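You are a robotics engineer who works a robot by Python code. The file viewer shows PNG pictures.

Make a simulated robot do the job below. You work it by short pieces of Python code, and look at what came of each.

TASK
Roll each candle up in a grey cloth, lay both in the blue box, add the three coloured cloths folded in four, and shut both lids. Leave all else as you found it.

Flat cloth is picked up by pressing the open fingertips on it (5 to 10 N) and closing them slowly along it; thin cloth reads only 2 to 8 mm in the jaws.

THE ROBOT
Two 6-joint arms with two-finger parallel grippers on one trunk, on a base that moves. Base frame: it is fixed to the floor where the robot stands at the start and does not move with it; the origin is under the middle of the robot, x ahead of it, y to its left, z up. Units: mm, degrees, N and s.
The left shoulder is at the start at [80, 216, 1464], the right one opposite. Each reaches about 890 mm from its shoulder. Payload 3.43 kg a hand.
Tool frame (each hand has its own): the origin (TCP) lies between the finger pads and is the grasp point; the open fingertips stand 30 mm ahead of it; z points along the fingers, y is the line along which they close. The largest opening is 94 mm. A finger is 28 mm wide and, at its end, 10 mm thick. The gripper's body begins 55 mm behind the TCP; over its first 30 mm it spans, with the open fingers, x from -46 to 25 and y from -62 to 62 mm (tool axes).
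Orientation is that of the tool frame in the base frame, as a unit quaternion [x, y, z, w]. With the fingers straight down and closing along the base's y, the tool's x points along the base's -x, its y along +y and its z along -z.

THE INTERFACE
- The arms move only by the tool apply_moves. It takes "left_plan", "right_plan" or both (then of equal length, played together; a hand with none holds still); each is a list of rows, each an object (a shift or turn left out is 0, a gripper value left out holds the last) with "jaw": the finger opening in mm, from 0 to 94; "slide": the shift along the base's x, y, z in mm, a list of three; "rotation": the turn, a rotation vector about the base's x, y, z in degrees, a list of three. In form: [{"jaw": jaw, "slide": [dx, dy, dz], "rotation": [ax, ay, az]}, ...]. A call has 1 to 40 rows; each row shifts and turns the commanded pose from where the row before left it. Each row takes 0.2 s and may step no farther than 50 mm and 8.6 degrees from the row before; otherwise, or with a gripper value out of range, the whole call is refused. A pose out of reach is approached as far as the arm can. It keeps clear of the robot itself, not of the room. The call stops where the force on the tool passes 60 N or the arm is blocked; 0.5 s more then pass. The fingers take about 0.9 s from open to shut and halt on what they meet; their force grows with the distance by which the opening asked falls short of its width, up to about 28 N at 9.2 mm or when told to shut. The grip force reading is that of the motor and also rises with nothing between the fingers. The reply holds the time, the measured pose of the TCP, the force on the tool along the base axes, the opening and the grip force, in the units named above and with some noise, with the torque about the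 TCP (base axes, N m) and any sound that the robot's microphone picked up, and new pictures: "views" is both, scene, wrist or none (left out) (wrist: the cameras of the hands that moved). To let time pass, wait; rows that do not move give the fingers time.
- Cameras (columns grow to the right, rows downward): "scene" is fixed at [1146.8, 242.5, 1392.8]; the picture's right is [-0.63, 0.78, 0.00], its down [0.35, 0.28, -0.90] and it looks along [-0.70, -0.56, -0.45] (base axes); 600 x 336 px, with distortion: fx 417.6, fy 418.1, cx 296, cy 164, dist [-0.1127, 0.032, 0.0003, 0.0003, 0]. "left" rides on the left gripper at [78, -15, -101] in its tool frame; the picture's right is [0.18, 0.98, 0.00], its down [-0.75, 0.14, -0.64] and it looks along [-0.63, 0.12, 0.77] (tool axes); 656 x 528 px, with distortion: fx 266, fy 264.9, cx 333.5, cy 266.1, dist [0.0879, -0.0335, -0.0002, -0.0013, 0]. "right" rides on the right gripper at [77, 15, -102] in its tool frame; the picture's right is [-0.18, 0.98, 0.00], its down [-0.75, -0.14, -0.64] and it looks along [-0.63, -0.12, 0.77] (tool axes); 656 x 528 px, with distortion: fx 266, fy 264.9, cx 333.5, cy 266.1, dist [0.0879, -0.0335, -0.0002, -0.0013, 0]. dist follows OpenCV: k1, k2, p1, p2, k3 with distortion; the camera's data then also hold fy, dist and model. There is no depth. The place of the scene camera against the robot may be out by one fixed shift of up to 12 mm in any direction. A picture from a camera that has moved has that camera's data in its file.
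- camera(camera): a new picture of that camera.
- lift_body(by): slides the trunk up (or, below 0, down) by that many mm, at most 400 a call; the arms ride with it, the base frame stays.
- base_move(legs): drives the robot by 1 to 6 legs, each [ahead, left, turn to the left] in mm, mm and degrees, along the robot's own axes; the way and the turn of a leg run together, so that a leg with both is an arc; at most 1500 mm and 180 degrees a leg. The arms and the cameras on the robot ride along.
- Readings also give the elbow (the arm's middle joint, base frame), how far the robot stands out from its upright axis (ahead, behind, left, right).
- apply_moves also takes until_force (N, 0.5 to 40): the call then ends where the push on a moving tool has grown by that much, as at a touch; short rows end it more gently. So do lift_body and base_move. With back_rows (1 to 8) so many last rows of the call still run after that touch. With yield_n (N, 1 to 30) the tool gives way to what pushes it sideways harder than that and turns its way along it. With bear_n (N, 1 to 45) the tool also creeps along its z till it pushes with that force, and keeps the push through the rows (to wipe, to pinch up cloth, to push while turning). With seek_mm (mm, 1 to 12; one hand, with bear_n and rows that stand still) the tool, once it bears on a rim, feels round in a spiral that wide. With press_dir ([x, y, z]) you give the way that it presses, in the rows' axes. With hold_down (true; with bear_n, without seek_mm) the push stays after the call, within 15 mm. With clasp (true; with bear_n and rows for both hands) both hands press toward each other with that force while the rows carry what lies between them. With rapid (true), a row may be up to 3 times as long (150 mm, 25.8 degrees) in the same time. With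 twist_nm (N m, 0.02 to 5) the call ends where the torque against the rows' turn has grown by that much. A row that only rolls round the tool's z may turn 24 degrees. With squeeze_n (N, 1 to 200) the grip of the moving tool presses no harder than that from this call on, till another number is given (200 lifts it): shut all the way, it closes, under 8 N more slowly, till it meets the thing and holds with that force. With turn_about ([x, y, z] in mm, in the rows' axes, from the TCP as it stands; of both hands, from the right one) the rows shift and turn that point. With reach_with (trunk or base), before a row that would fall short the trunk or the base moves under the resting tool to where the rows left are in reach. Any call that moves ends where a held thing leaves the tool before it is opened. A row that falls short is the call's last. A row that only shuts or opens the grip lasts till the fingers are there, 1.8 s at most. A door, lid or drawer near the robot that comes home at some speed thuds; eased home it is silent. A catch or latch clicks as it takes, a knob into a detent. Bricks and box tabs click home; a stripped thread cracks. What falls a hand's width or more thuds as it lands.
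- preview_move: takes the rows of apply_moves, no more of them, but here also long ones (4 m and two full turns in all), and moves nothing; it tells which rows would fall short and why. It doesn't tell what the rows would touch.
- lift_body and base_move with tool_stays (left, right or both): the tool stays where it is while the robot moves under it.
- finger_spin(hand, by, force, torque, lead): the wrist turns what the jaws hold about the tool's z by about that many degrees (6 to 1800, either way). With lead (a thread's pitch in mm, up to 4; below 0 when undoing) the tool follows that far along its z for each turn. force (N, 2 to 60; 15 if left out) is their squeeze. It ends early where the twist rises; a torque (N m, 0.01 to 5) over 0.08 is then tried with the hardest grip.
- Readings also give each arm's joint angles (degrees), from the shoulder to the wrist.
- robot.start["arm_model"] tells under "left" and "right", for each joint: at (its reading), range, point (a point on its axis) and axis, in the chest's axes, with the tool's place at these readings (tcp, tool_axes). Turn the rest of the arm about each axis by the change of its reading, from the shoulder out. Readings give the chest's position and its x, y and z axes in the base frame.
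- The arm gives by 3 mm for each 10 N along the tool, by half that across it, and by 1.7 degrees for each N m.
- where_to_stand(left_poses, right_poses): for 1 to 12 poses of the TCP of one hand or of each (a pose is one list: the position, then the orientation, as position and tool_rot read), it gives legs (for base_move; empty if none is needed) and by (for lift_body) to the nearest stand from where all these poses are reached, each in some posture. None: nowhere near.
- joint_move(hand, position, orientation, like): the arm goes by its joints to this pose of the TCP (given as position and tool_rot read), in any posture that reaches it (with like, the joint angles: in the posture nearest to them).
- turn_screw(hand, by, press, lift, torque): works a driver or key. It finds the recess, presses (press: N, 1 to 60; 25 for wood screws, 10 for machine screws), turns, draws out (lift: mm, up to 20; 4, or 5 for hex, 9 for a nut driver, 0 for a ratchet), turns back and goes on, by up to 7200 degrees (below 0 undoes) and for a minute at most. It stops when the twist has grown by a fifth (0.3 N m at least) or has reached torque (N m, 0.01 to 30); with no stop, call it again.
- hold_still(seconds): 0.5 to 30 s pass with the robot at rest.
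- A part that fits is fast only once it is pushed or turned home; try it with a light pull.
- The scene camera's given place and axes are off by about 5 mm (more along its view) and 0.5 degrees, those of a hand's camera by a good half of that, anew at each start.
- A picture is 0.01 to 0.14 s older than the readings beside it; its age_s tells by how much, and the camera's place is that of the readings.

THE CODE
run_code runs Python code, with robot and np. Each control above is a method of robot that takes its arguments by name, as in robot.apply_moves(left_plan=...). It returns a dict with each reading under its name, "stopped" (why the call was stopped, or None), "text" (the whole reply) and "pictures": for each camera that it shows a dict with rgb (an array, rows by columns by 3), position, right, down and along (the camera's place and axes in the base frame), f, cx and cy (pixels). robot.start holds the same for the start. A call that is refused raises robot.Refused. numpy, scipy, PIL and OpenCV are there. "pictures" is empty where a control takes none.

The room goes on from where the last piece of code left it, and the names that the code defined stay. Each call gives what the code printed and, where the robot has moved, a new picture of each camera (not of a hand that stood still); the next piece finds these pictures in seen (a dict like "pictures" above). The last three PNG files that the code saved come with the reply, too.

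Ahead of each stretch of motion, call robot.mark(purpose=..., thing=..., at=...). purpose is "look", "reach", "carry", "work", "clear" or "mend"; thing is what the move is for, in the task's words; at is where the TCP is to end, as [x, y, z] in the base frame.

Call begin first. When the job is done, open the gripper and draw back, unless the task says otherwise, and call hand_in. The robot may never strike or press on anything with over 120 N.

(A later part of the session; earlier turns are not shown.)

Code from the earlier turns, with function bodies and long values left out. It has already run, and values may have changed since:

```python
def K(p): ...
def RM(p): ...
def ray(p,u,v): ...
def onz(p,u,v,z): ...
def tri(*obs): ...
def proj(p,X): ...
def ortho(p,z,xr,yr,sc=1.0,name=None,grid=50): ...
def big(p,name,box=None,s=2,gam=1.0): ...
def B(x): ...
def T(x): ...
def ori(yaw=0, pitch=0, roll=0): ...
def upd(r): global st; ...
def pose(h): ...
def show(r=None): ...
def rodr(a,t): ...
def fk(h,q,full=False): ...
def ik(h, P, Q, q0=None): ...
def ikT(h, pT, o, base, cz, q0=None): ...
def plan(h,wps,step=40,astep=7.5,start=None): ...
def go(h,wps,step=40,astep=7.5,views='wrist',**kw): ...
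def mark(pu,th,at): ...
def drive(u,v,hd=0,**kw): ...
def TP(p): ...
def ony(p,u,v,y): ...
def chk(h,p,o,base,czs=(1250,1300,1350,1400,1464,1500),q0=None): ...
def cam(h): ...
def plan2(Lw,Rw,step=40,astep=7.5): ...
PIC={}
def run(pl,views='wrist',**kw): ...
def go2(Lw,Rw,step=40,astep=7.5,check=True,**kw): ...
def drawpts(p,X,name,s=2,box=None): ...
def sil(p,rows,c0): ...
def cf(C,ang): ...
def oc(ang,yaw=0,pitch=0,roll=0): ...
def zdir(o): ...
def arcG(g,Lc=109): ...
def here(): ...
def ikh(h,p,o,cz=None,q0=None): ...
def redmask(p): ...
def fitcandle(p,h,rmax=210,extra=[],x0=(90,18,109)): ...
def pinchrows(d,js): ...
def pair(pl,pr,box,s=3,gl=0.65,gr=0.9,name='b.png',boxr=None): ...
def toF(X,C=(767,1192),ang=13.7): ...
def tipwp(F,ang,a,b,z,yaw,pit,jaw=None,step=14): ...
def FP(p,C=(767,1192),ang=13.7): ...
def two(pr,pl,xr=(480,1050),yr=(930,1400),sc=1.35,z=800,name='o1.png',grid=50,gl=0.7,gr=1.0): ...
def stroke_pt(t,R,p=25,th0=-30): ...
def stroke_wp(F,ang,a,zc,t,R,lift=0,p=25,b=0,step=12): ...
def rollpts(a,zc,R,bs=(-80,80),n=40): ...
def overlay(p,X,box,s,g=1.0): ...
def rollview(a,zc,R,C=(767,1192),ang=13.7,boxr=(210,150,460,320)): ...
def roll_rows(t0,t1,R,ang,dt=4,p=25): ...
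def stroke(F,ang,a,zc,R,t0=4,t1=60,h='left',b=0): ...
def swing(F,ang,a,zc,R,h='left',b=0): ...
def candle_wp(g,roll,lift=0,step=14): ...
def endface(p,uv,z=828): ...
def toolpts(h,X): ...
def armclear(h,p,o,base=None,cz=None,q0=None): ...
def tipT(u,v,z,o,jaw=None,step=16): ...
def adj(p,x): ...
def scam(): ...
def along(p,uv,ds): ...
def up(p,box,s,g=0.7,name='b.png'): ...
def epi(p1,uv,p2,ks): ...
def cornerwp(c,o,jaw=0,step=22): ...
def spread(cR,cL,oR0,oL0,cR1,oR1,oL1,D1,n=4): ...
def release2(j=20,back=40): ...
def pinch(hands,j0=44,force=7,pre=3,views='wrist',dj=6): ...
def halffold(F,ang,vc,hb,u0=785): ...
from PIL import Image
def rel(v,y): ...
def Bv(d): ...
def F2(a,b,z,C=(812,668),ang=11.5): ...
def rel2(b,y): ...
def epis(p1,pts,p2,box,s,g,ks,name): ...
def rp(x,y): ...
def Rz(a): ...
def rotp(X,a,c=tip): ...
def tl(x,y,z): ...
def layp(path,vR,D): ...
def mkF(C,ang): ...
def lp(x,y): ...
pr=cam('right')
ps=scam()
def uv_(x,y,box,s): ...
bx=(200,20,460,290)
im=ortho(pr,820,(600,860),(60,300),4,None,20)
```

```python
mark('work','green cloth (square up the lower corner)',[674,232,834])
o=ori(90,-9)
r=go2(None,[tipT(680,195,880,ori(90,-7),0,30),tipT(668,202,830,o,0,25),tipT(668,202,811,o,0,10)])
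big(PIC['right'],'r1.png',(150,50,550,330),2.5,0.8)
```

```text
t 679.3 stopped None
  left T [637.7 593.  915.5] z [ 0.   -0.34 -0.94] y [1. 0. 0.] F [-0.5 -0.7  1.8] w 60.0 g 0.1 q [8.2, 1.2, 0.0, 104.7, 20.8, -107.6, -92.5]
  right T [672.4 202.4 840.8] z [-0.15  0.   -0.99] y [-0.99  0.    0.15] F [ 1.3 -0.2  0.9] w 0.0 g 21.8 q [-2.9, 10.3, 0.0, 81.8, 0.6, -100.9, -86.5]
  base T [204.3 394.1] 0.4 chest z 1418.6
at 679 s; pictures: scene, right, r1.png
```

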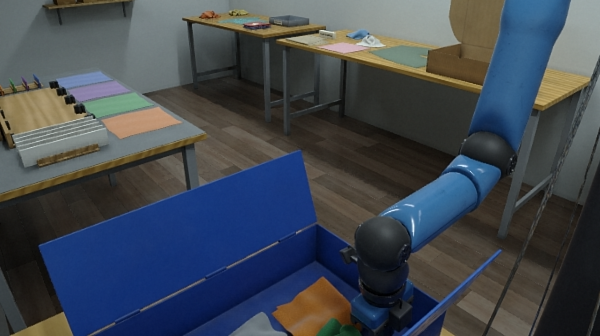

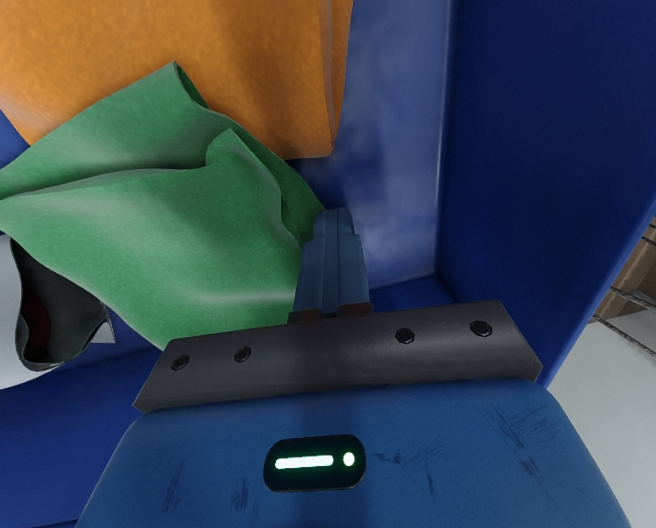

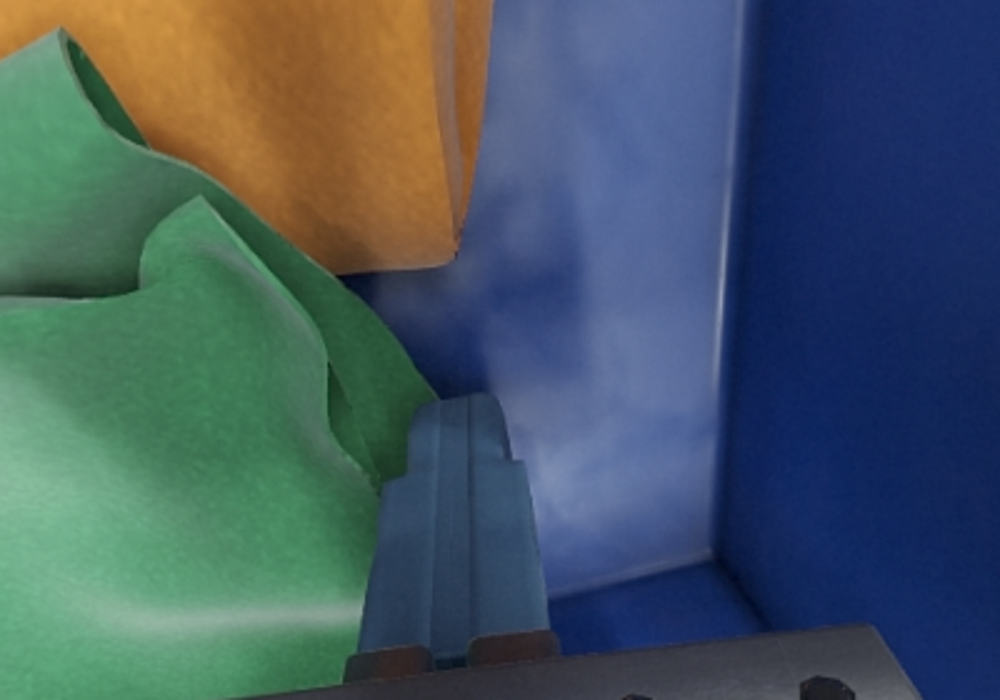

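```python
rows=[dict(jaw=0,slide=Bv([1.0,0,0]))]*3+[dict(jaw=0,slide=Bv([0.5,4.7,0]))]*6
r=run({'right_plan':rows},bear_n=5,views='wrist')
big(PIC['right'],'r1.png',(150,50,550,330),2.5,0.8)
P,Q=pose('right');p_=T(P)
mark('clear','green cloth',[720,165,985])
r=go2(None,[(p_+[-2,0,22],None,0,12),(p_+[2,-10,70],ori(90,-6),20,30),([720,165,985],ori(90,2),62,40)])
pr=PIC['right']
im=ortho(pr,820,(600,860),(60,300),4,None,20)
Image.fromarray((255*(im/255.)**0.8).astype(np.uint8)).save('o1.png')
```

```text
t 681.6 stopped None
  left T [637.3 592.8 915.6] z [ 0.   -0.34 -0.94] y [1. 0. 0.] F [-0.4 -0.6  2.1] w 60.0 g 0.1 q [8.2, 1.2, 0.0, 104.6, 20.8, -107.6, -92.5]
  right T [677.6 228.4 836.8] z [-0.15  0.01 -0.99] y [-0.99  0.    0.15] F [ 0.9 -4.6  2.6] w 0.0 g 22.1 q [-6.2, 11.6, 0.0, 79.3, 1.5, -99.6, -82.9]
  base T [204.3 394.1] 0.4 chest z 1418.5
t 683.5 stopped None
  left T [637.7 592.9 915.4] z [ 0.   -0.34 -0.94] y [1. 0. 0.] F [-1.2 -0.5  1.9] w 60.0 g 0.0 q [8.2, 1.2, 0.0, 104.7, 20.8, -107.6, -92.5]
  right T [719.9 166.6 983.8] z [ 0.03 -0.01 -1.  ] y [-1.   -0.   -0.03] F [ 0.3 -1.1 -0.4] w 61.6 g 0.0 q [1.7, 15.0, 0.0, 101.9, -0.5, -115.2, -91.6]
  base T [204.3 394.1] 0.4 chest z 1418.5
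at 683 s; pictures: scene, right, r1.png, o1.png
```

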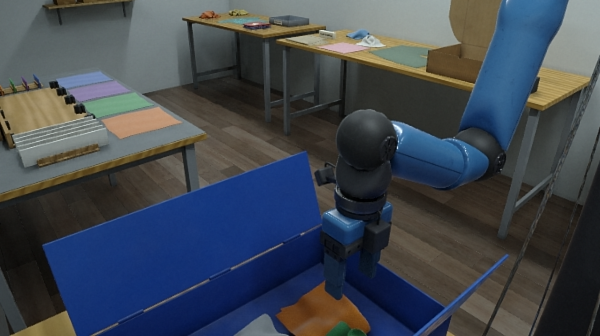

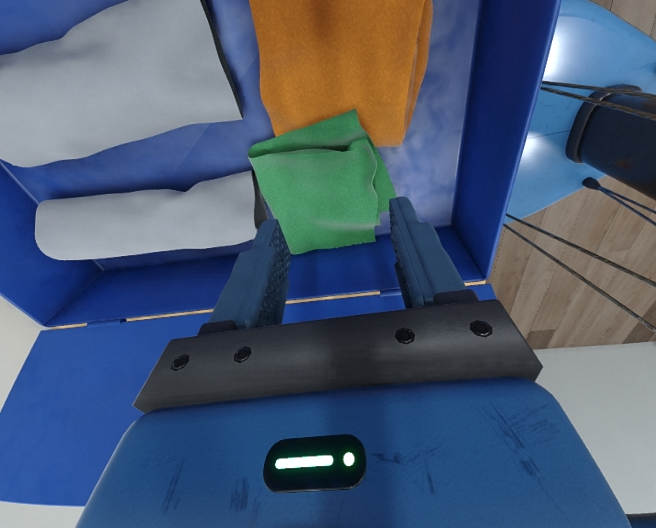

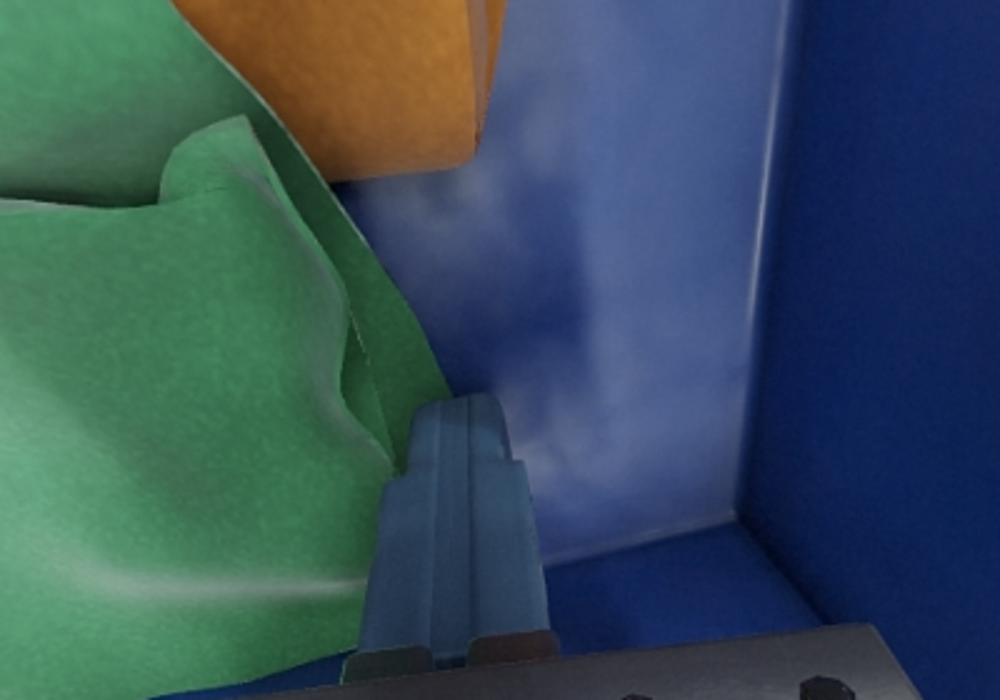

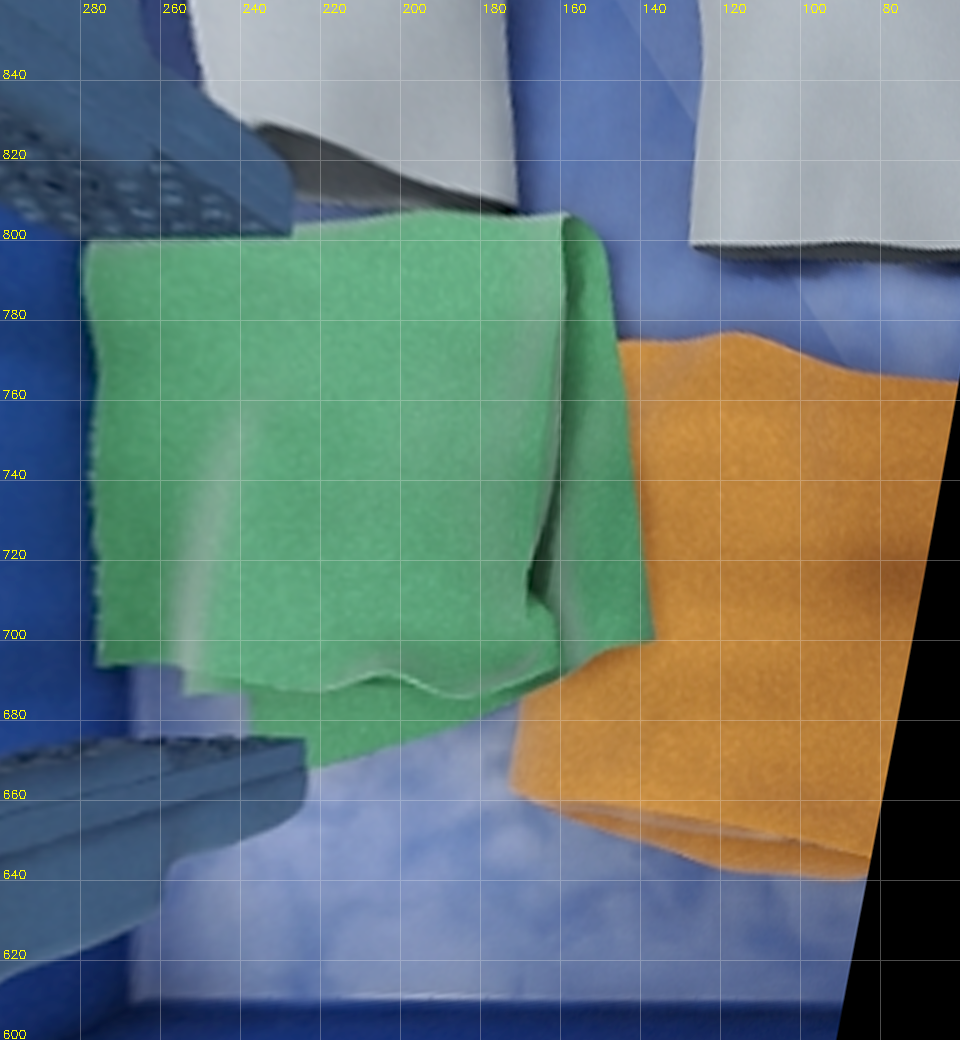

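```python
mark('reach','pink cloth',[860,800,980])
upd(robot.lift_body(by=85))
r=go2([([755,548,990],ori(0,5),44)],[([735,200,1112],ori(70,12),44)],views='wrist')
PB1=PIC['right']
big(PB1,'r1.png',(0,0,656,528),1.5,0.8)
```

```text
t 688.1 stopped None
  left T [754.6 548.1 989.9] z [ 0.09 -0.   -1.  ] y [-0.01  1.   -0.  ] F [-1.3  0.5  1.7] w 43.9 g 0.1 q [-8.0, 16.8, 0.0, 84.7, -0.6, -96.3, 7.8]
  right T [ 736.   201.  1112.5] z [ 0.21  0.   -0.98] y [-0.92  0.34 -0.2 ] F [ 2.2 -1.9  1.5] w 43.6 g 0.1 q [-2.8, 14.5, 0.0, 110.4, -0.7, -112.6, -67.1]
  base T [204.3 394.1] 0.4 chest z 1503.5
at 688 s; pictures: scene, right, left, r1.png
```

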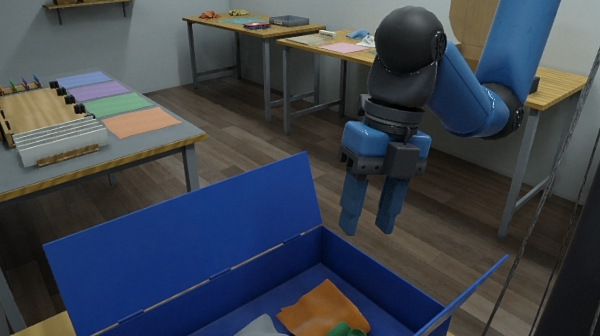

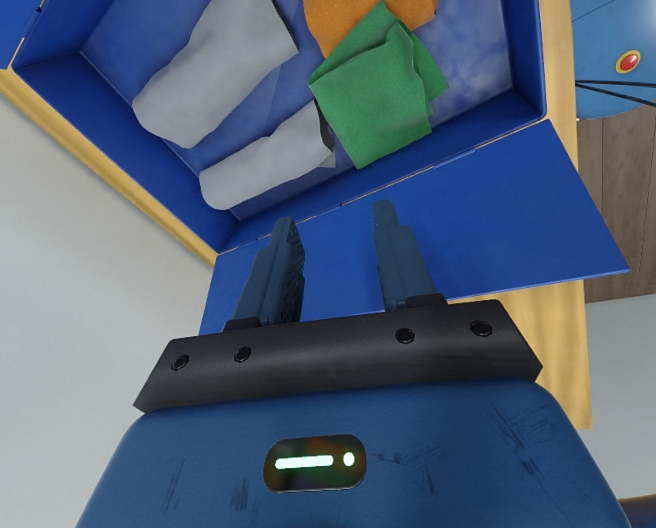

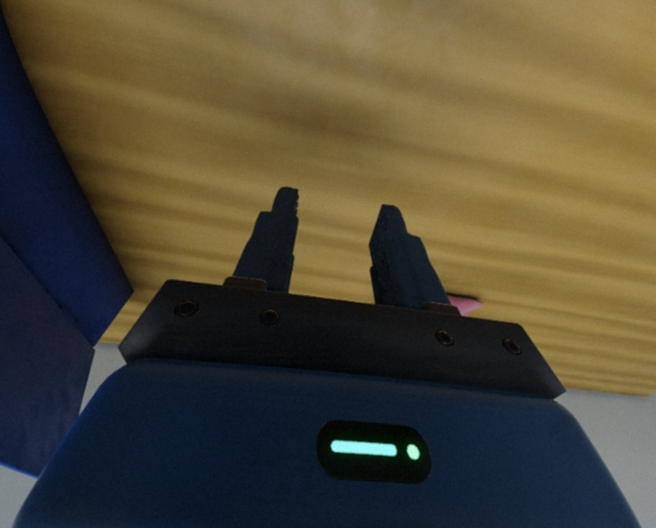

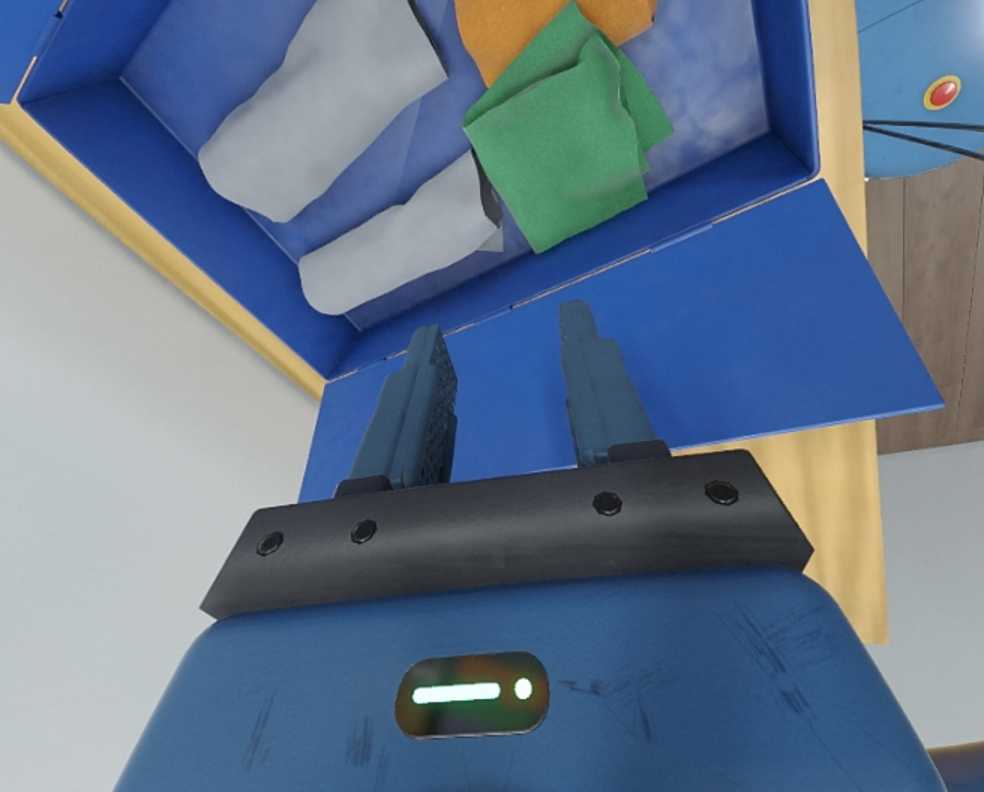

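```python
mark('reach','pink cloth',[900,800,980])
r=drive(299,646)
r=go2([([915,835,985],ori(-10,22),44)],[([915,640,985],ori(40,22),44)],views='wrist')
if r: pair(PIC['left'],PIC['right'],(60,0,600,340),1.6)
```

```text
t 690.1 stopped None
  left T [850.1 783.8 991.8] z [ 0.09  0.   -1.  ] y [0. 1. 0.] F [-0.3 -0.7  1.9] w 43.9 g 0.0 q [-8.0, 16.9, 0.0, 84.6, -0.6, -96.4, 7.6]
  right T [ 828.2  435.8 1112.5] z [ 0.21  0.   -0.98] y [-0.92  0.35 -0.2 ] F [ 0.7 -1.1  1.1] w 43.6 g 0.0 q [-2.7, 14.5, 0.0, 110.4, -0.7, -112.6, -67.2]
  base T [298.7 634.6] -0.1 chest z 1503.5
t 692.1 stopped None
  left T [916.1 838.7 984.1] z [ 0.37 -0.   -0.93] y [0.16 0.98 0.06] F [-1.5 -0.2  1.1] w 43.9 g 0.1 q [-1.5, 17.3, 0.0, 80.4, -0.3, -76.0, -8.7]
  right T [916.4 643.7 985.2] z [ 0.37 -0.   -0.93] y [-0.6   0.76 -0.24] F [-0.1 -0.9  2.1] w 43.6 g 0.0 q [-25.9, 26.5, 0.0, 66.5, -9.9, -73.6, -12.9]
  base T [298.7 634.7] -0.1 chest z 1503.5
at 692 s; pictures: scene, right, left, b.png
```

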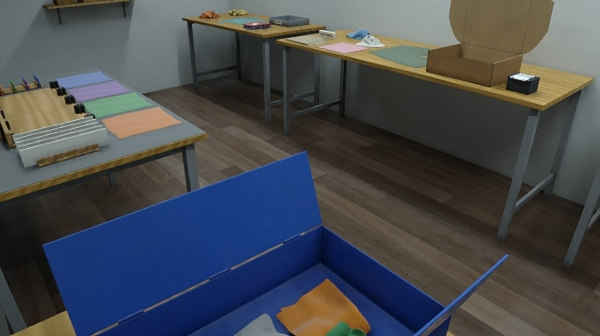

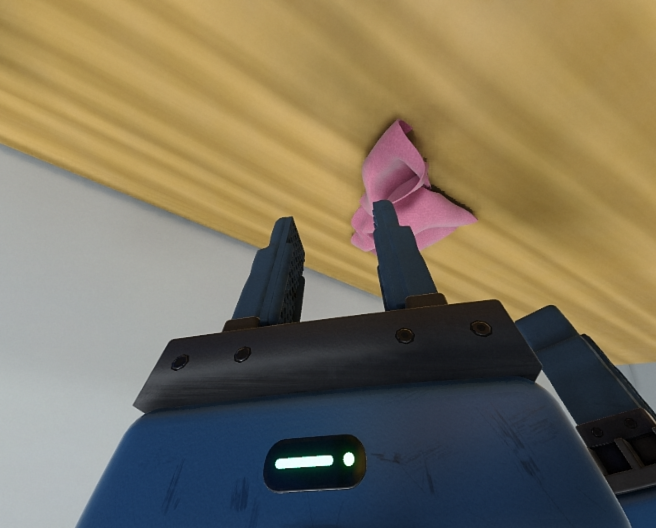

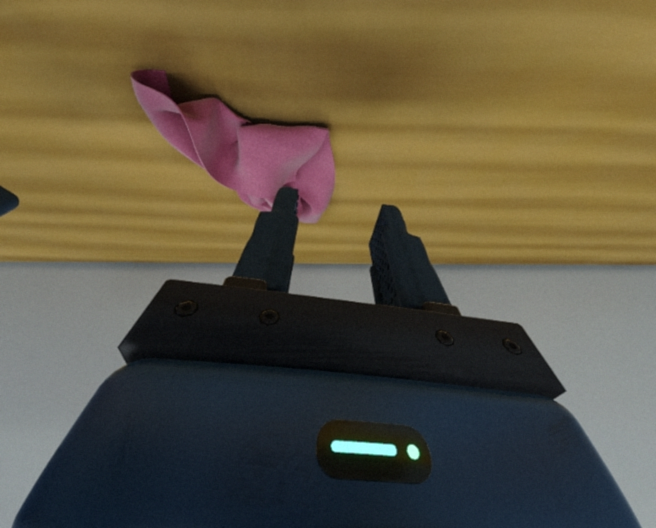

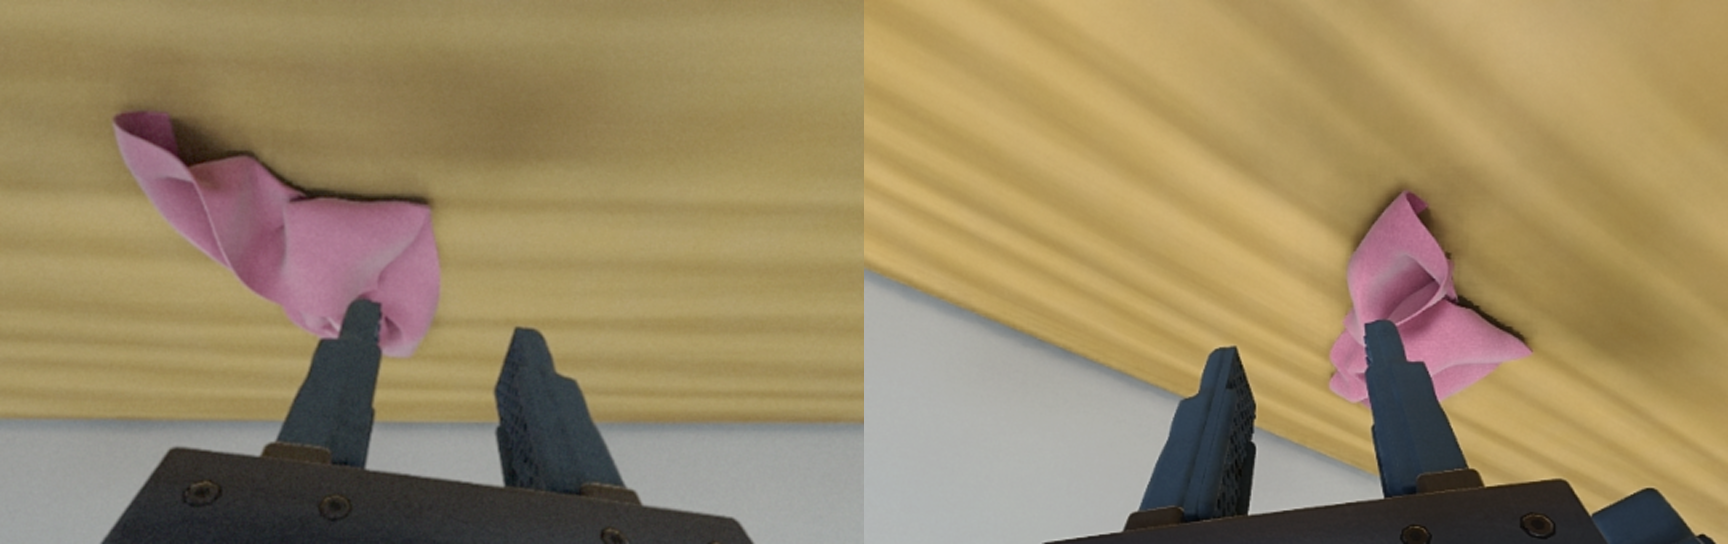

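```python
pl=cam('left');pr=cam('right')
up(pl,(115,50,355,240),5.5,0.65,'l.png')
up(pr,(335,105,490,265),7,0.9,'r.png')
print(tri((pl,329,128),(pr,477,219)))
print(tri((pl,132,74),(pr,399,120)))
two(pr,pl,(880,1180),(640,900),2.4,810,grid=20)
```

```text
(array([973.5, 833.6, 811.4]), [1.8, 1.8])
(array([929.8, 681.1, 815.7]), [1.0, 1.0])
at 692 s; pictures: l.png, r.png, o1.png
```

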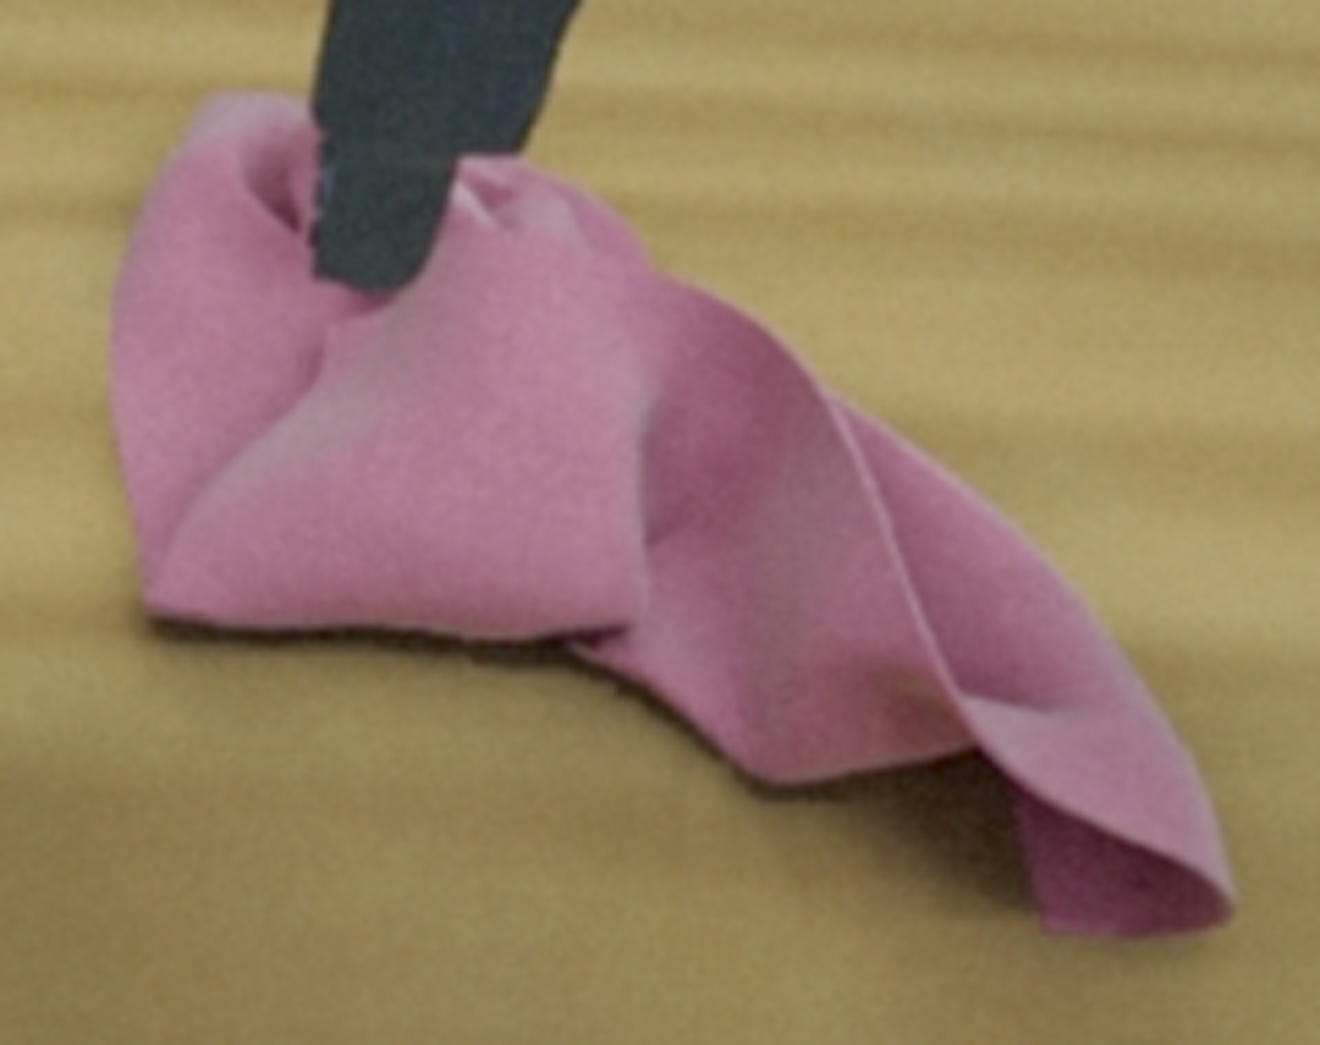

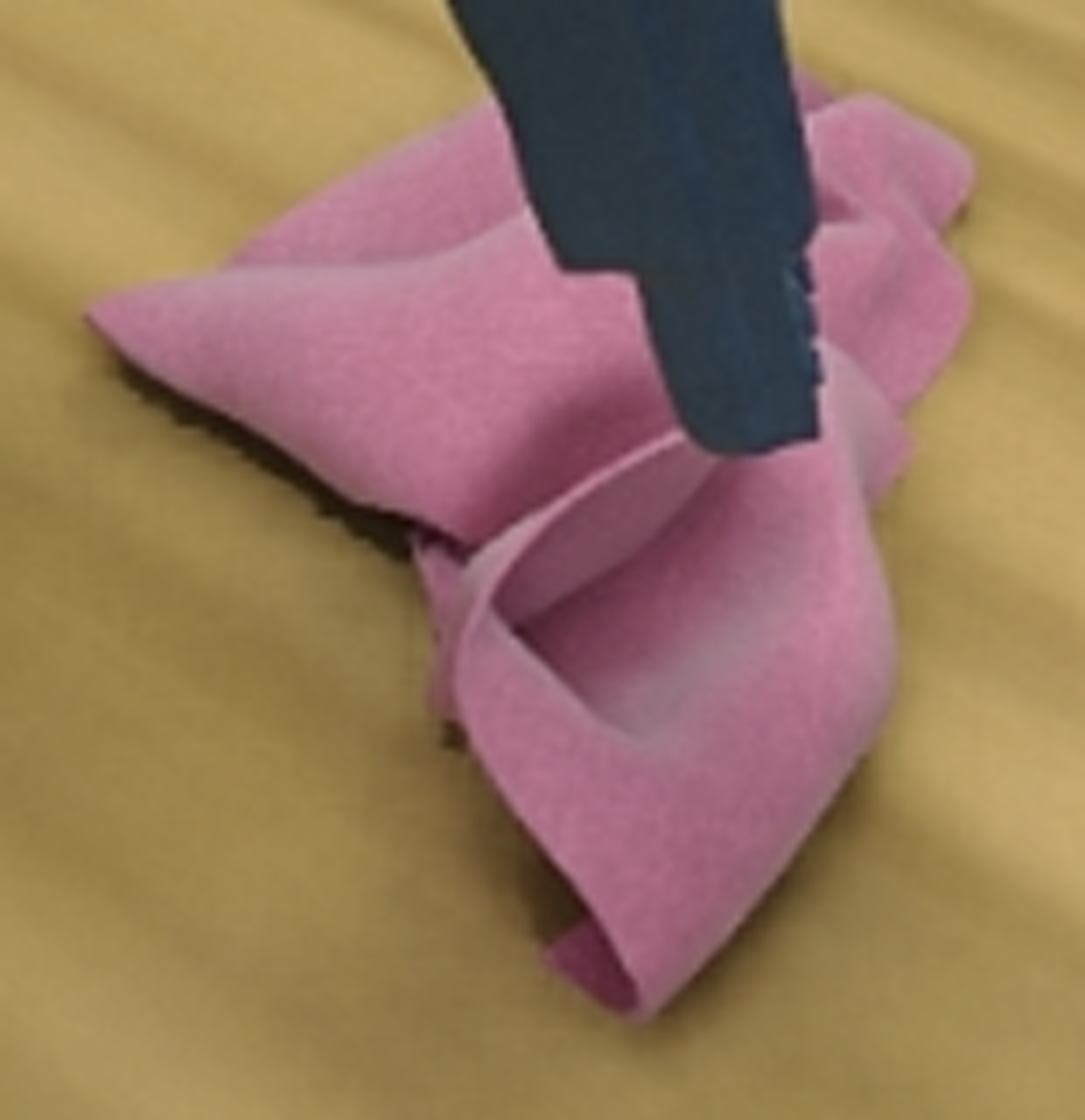

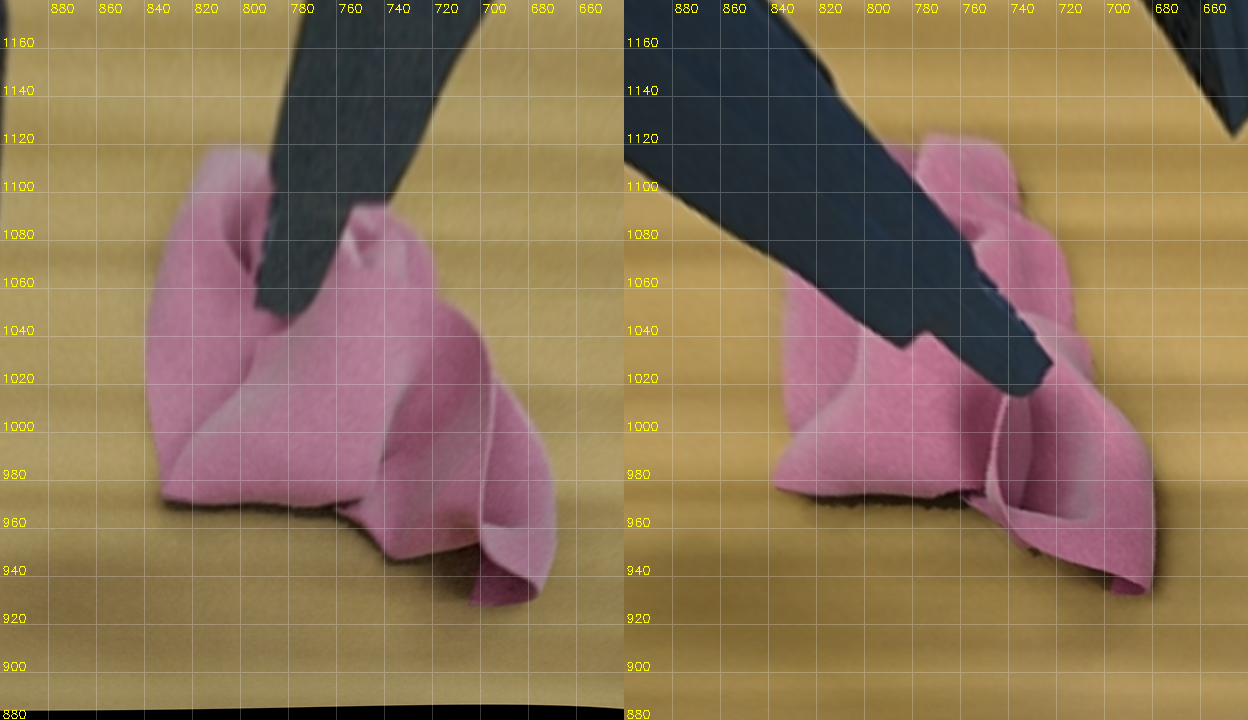

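```python
bl=(115,50,355,240);br=(335,105,490,265)
Lc=np.array([uv_(x,y,bl,5.5) for x,y in [(1045,932),(1140,937),(1230,915),(1200,880),(1100,830),(1020,785),(975,735),(930,640),(890,530),(830,400),(770,330),(690,285)]])
Rc=np.array([uv_(x,y,br,7) for x,y in [(543,958),(600,1000),(645,1020),(625,960),(570,880),(510,800),(465,720),(460,650),(490,590),(570,505),(680,432)]])
def dens(C,n=12): return np.vstack([np.linspace(C[i],C[i+1],n,endpoint=False) for i in range(len(C)-1)]+[C[-1:]])
Ld=dens(Lc)
for q in Rc:
    res=[tri((pl,*a),(pr,*q)) for a in Ld]
    e=np.array([x[1][0] for x in res]); 
    idx=[i for i in range(len(e)) if (i==0 or e[i]<=e[i-1]) and (i==len(e)-1 or e[i]<e[i+1]) and e[i]<4]
    print(q.round(1),[(i//12,res[i][0].round(),e[i]) for i in idx][:3])
print(tri((pl,*Lc[0]),(pr,*Rc[0])),tri((pl,*Lc[2]),(pr,*Rc[2])))
print('crease',tri((pl,*uv_(965,700,bl,5.5)),(pr,*uv_(490,605,br,7))))
```

```text
[411.9 127.6] [(0, array([933., 698., 806.]), np.float64(2.1)), (0, array([929., 696., 812.]), np.float64(2.2)), (2, array([924., 690., 828.]), np.float64(0.0))]
[403.8 121.6] [(0, array([937., 692., 796.]), np.float64(1.9)), (0, array([934., 690., 802.]), np.float64(2.0)), (2, array([928., 684., 820.]), np.float64(0.0))]
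[397.4 118.8] [(0, array([944., 689., 784.]), np.float64(2.3)), (0, array([940., 687., 791.]), np.float64(2.4)), (0, array([937., 685., 798.]), np.float64(2.5))]
[400.2 127.4] [(3, array([935., 686., 816.]), np.float64(0.1))]
[408.1 138.8] [(4, array([937., 697., 821.]), np.float64(0.0))]
[416.6 150.2] [(4, array([937., 708., 829.]), np.float64(0.1))]
[423.1 161.6] [(5, array([937., 716., 838.]), np.float64(0.1))]
[423.8 171.6] [(6, array([941., 720., 845.]), np.float64(0.1))]
[419.5 180.2] [(7, array([948., 721., 849.]), np.float64(0.3))]
[408.1 192.4] [(8, array([962., 721., 852.]), np.float64(0.2))]
[392.4 202.8] [(8, array([983., 719., 850.]), np.float64(0.4))]
(array([934.5, 699.7, 801.9]), [2.1, 2.1]) (array([930.2, 679.6, 814.4]), [1.2, 1.2])
crease (array([941.9, 719.3, 847.2]), [3.7, 3.7])
at 692 s; pictures: none, as the robot has not moved
```

```python
mark('reach','pink cloth corner',[940,672,838])
upd(robot.lift_body(by=-90))
og=ori(0,12,42)
print(zdir(og),T(np.array(og.apply([0,1,0])))-T(np.zeros(3)))
tipc=np.array([945,690,819.])
Rw=[(tipc-(30+32)*zdir(og),og,34,25)]
Lw=[([905,850,930],oc(-35,0,28),44)]
r=go2(Lw,Rw)
if r: 
    pair(PIC['left'],PIC['right'],(60,0,600,340),1.6)
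```

```text
[ 0.20791169  0.6545085  -0.72690533] [-2.53357688e-17  7.43144825e-01  6.69130606e-01]
t 696.0 stopped None
  left T [904.7 850.1 929.7] z [ 0.39 -0.27 -0.88] y [0.57 0.82 0.  ] F [-1.8  0.5  1.9] w 43.9 g 0.0 q [6.9, 15.5, 0.0, 87.7, 18.4, -81.6, -40.9]
  right T [932.6 648.9 862.9] z [ 0.21  0.66 -0.72] y [0.01 0.74 0.67] F [ 1.1 -1.   0.3] w 33.8 g 0.1 q [-10.4, 31.5, 0.0, 44.6, 44.2, -60.8, -1.6]
  base T [298.7 634.6] -0.1 chest z 1413.5
at 696 s; pictures: scene, right, left, b.png
```

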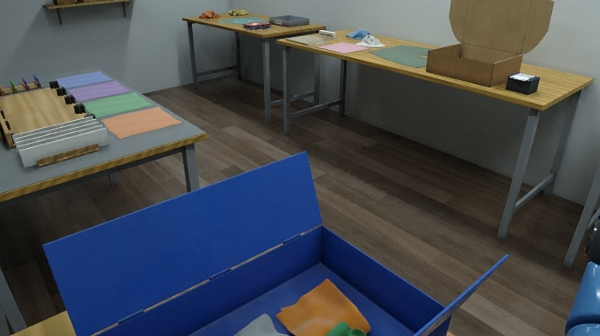

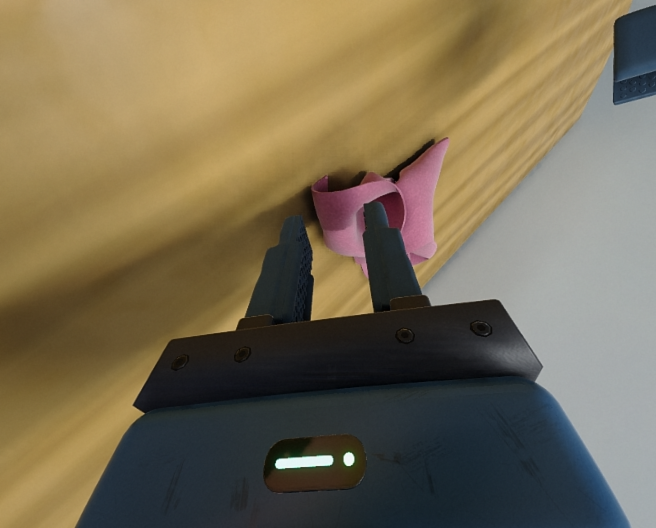

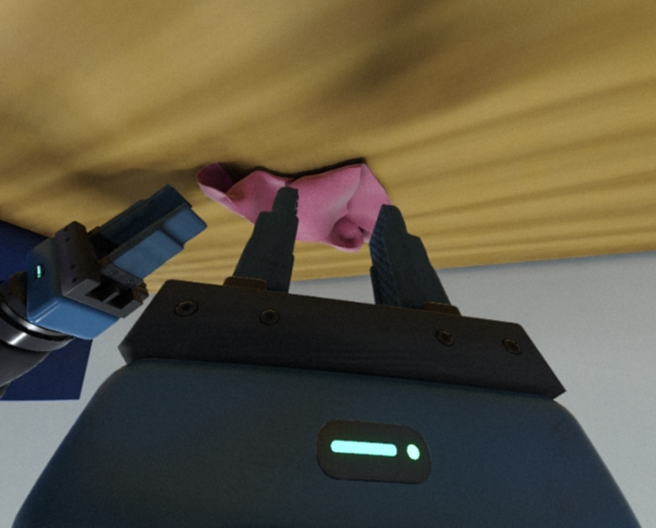

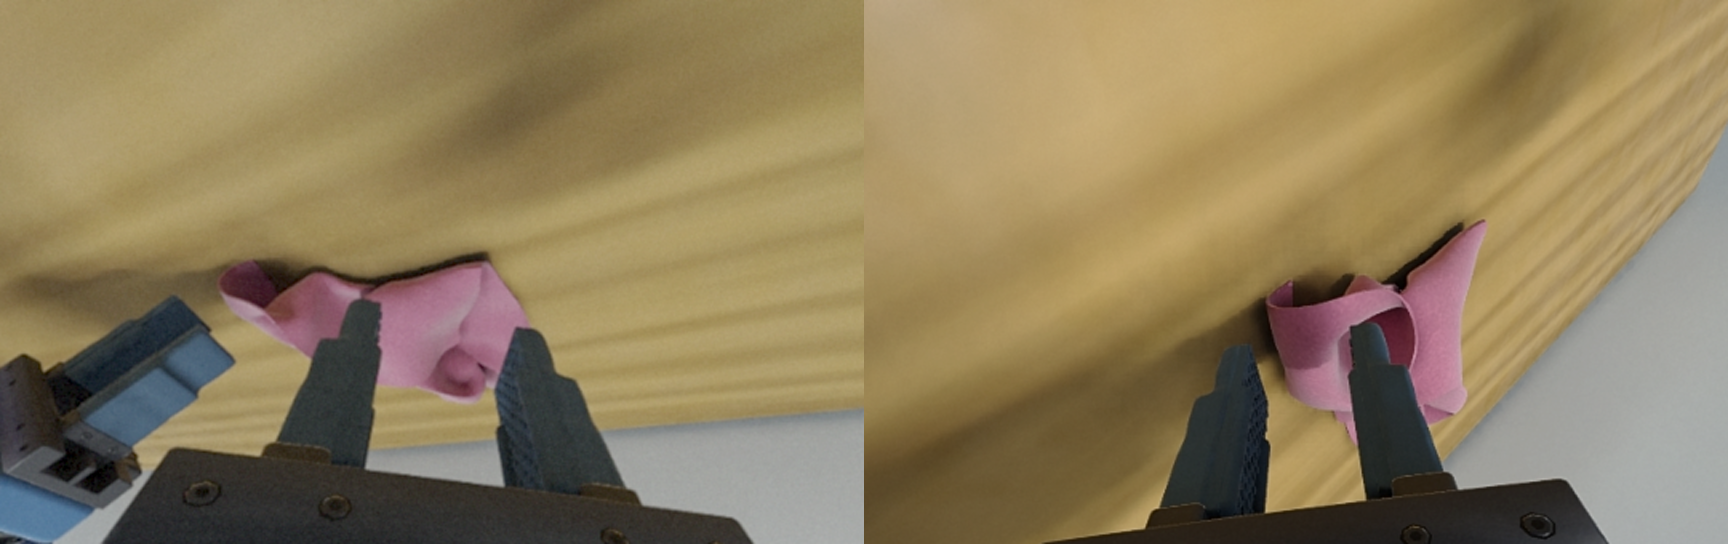

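```python
Rw=[tipT(944,687,821.5,og,34,12),tipT(944,689,819.5,og,26),tipT(944,690,817,og,18),tipT(944,691,815,og,10),tipT(944,691,813,og,0),tipT(944,691,812,og,0),tipT(944,691,812,og,0),tipT(944,691,812,og,0)]
r=go2(None,Rw)
pl=cam('left')
pair(pl,PIC['right'],(140,80,500,300),2.4)
```

```text
t 698.1 stopped None
  left T [904.3 850.1 929.3] z [ 0.39 -0.27 -0.88] y [0.57 0.82 0.  ] F [-1.3  1.   2.3] w 43.9 g 0.0 q [6.8, 15.5, 0.0, 87.5, 18.4, -81.5, -40.8]
  right T [936.7 671.6 834.6] z [ 0.21  0.65 -0.73] y [-0.    0.74  0.67] F [-0.9 -1.3  5. ] w 10.9 g 28.0 q [-12.8, 40.5, 0.0, 22.2, 50.6, -49.7, -12.0]
  base T [298.7 634.6] -0.1 chest z 1413.5
at 698 s; pictures: scene, right, b.png
```

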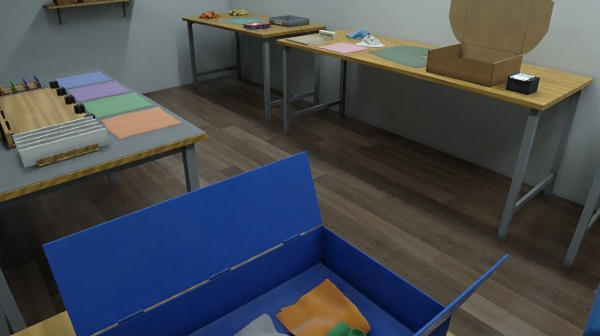

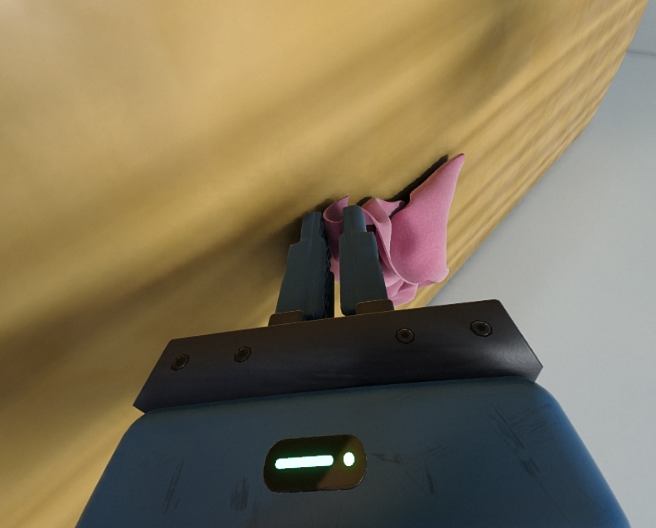

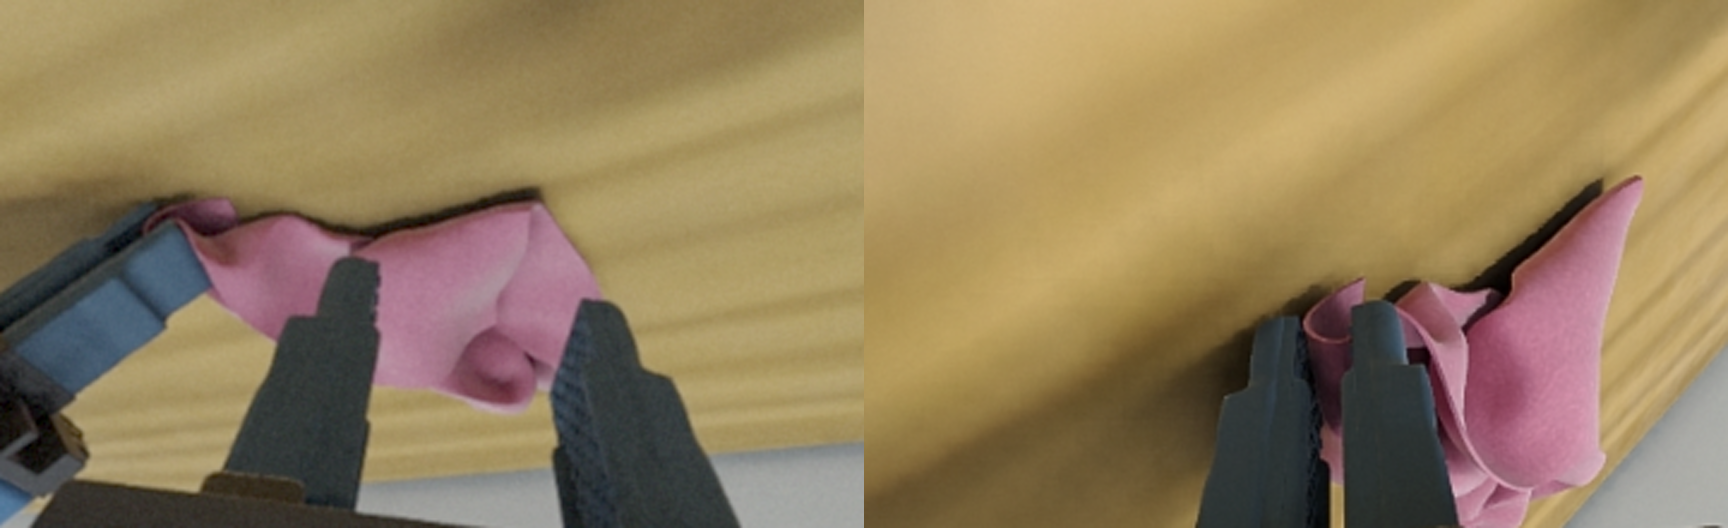

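```python
mark('work','pink cloth (spread)',[900,640,850])
Rw=[tipT(944,691,815,og,0),tipT(944,691,816,og,0),tipT(944,691,817,og,0),tipT(938,684,824,og,0),tipT(915,660,832,ori(5,10,32),0,14)]
r=go2(None,Rw)
pl=cam('left')
pair(pl,PIC['right'],(140,80,500,300),2.4)
```

```text
t 700.0 stopped None
  left T [904.6 850.1 929.2] z [ 0.39 -0.27 -0.88] y [0.57 0.82 0.  ] F [-1.1  0.9  2.6] w 43.9 g 0.0 q [6.8, 15.5, 0.0, 87.5, 18.4, -81.5, -40.8]
  right T [909.5 644.4 856.1] z [ 0.17  0.52 -0.84] y [-0.09  0.85  0.51] F [ 1.1 -0.2  0.1] w 11.2 g 28.0 q [-13.3, 27.7, 0.0, 54.1, 30.5, -66.2, 2.6]
  base T [298.7 634.6] -0.1 chest z 1413.5
at 700 s; pictures: scene, right, b.png
```

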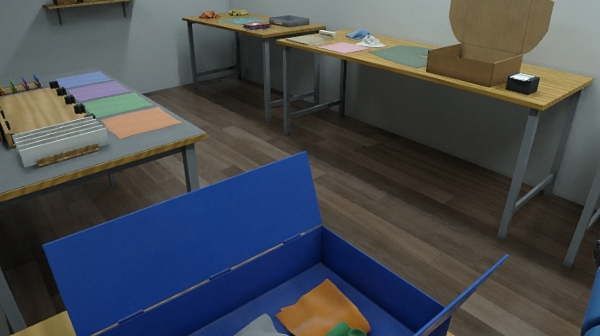

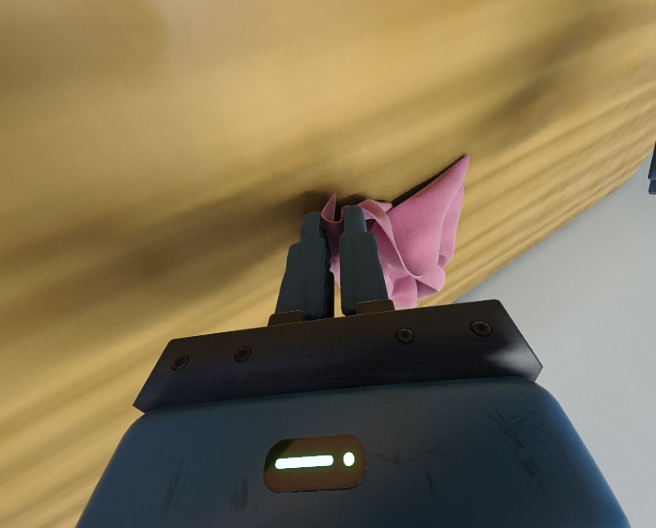

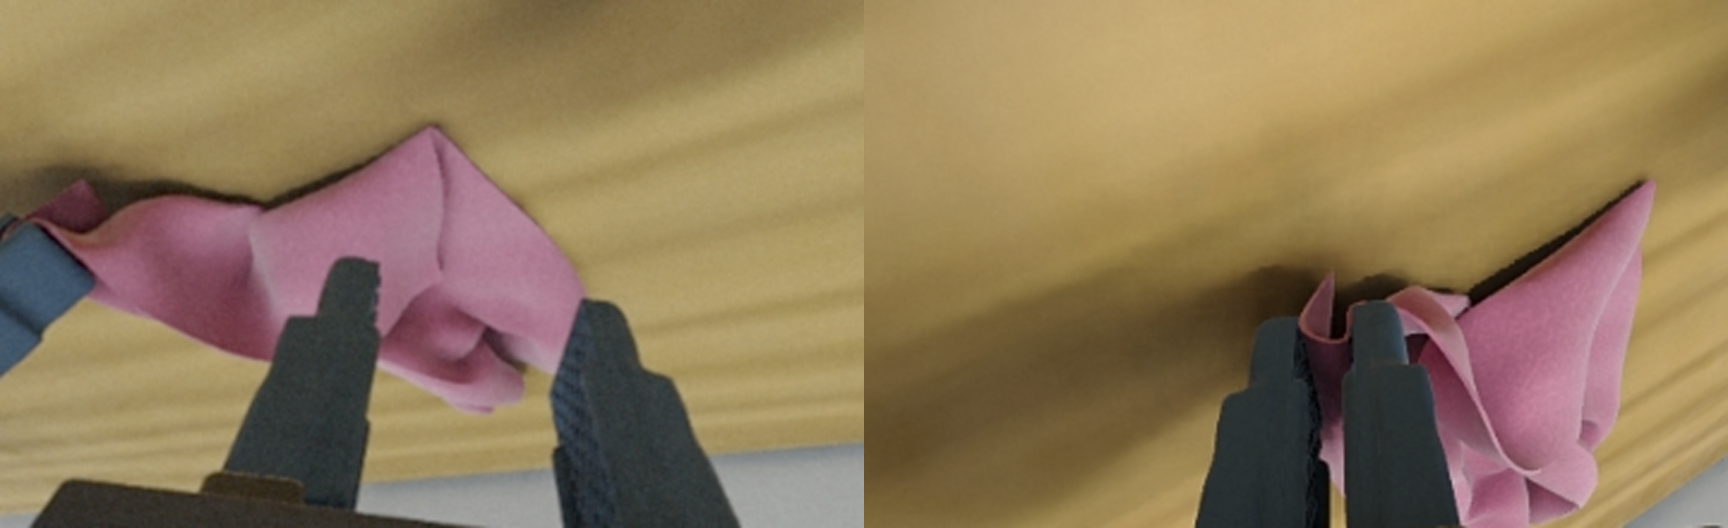

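```python
mark('carry','pink cloth (lift by its corner)',[880,560,1165])
r=go2([([885,830,900],oc(-45,0,35),44,20)],[([905,635,960],ori(3,12,25),0,22)],views='none')
upd(robot.lift_body(by=90))
r=go2([([835,745,960],oc(-70,0,60),44)],[([880,560,1165],ori(0,16,15),0,25)])
if r: 
    pair(PIC['left'],PIC['right'],(0,0,656,528),1.3)
```

```text
t 701.3 stopped None
  left T [884.  829.8 899.8] z [ 0.4  -0.4  -0.82] y [ 0.71  0.71 -0.  ] F [-0.5 -0.4  2.4] w 43.9 g 0.2 q [8.2, 11.6, 0.0, 85.4, 28.2, -76.4, -55.1]
  right T [904.8 635.4 960.5] z [ 0.21  0.42 -0.89] y [-0.05  0.91  0.42] F [ 0.6 -1.6 -0.5] w 11.2 g 28.3 q [-15.0, 24.7, 0.0, 79.5, 20.5, -85.5, 16.5]
  base T [298.7 634.6] -0.1 chest z 1413.4
t 706.2 stopped None
  left T [835.9 745.1 960.6] z [ 0.29 -0.82 -0.5 ] y [0.94 0.34 0.  ] F [0.3 0.8 1.6] w 43.9 g 0.0 q [8.7, 9.3, 0.0, 71.2, 61.4, -75.8, -93.0]
  right T [ 881.1  558.7 1165.2] z [ 0.27  0.26 -0.93] y [-0.    0.96  0.27] F [ 0.9 -1.1 -0.3] w 11.4 g 28.0 q [-10.9, 24.2, 0.0, 104.0, 12.2, -109.0, 19.1]
  base T [298.7 634.6] -0.1 chest z 1503.5
at 707 s; pictures: scene, right, left, b.png
```

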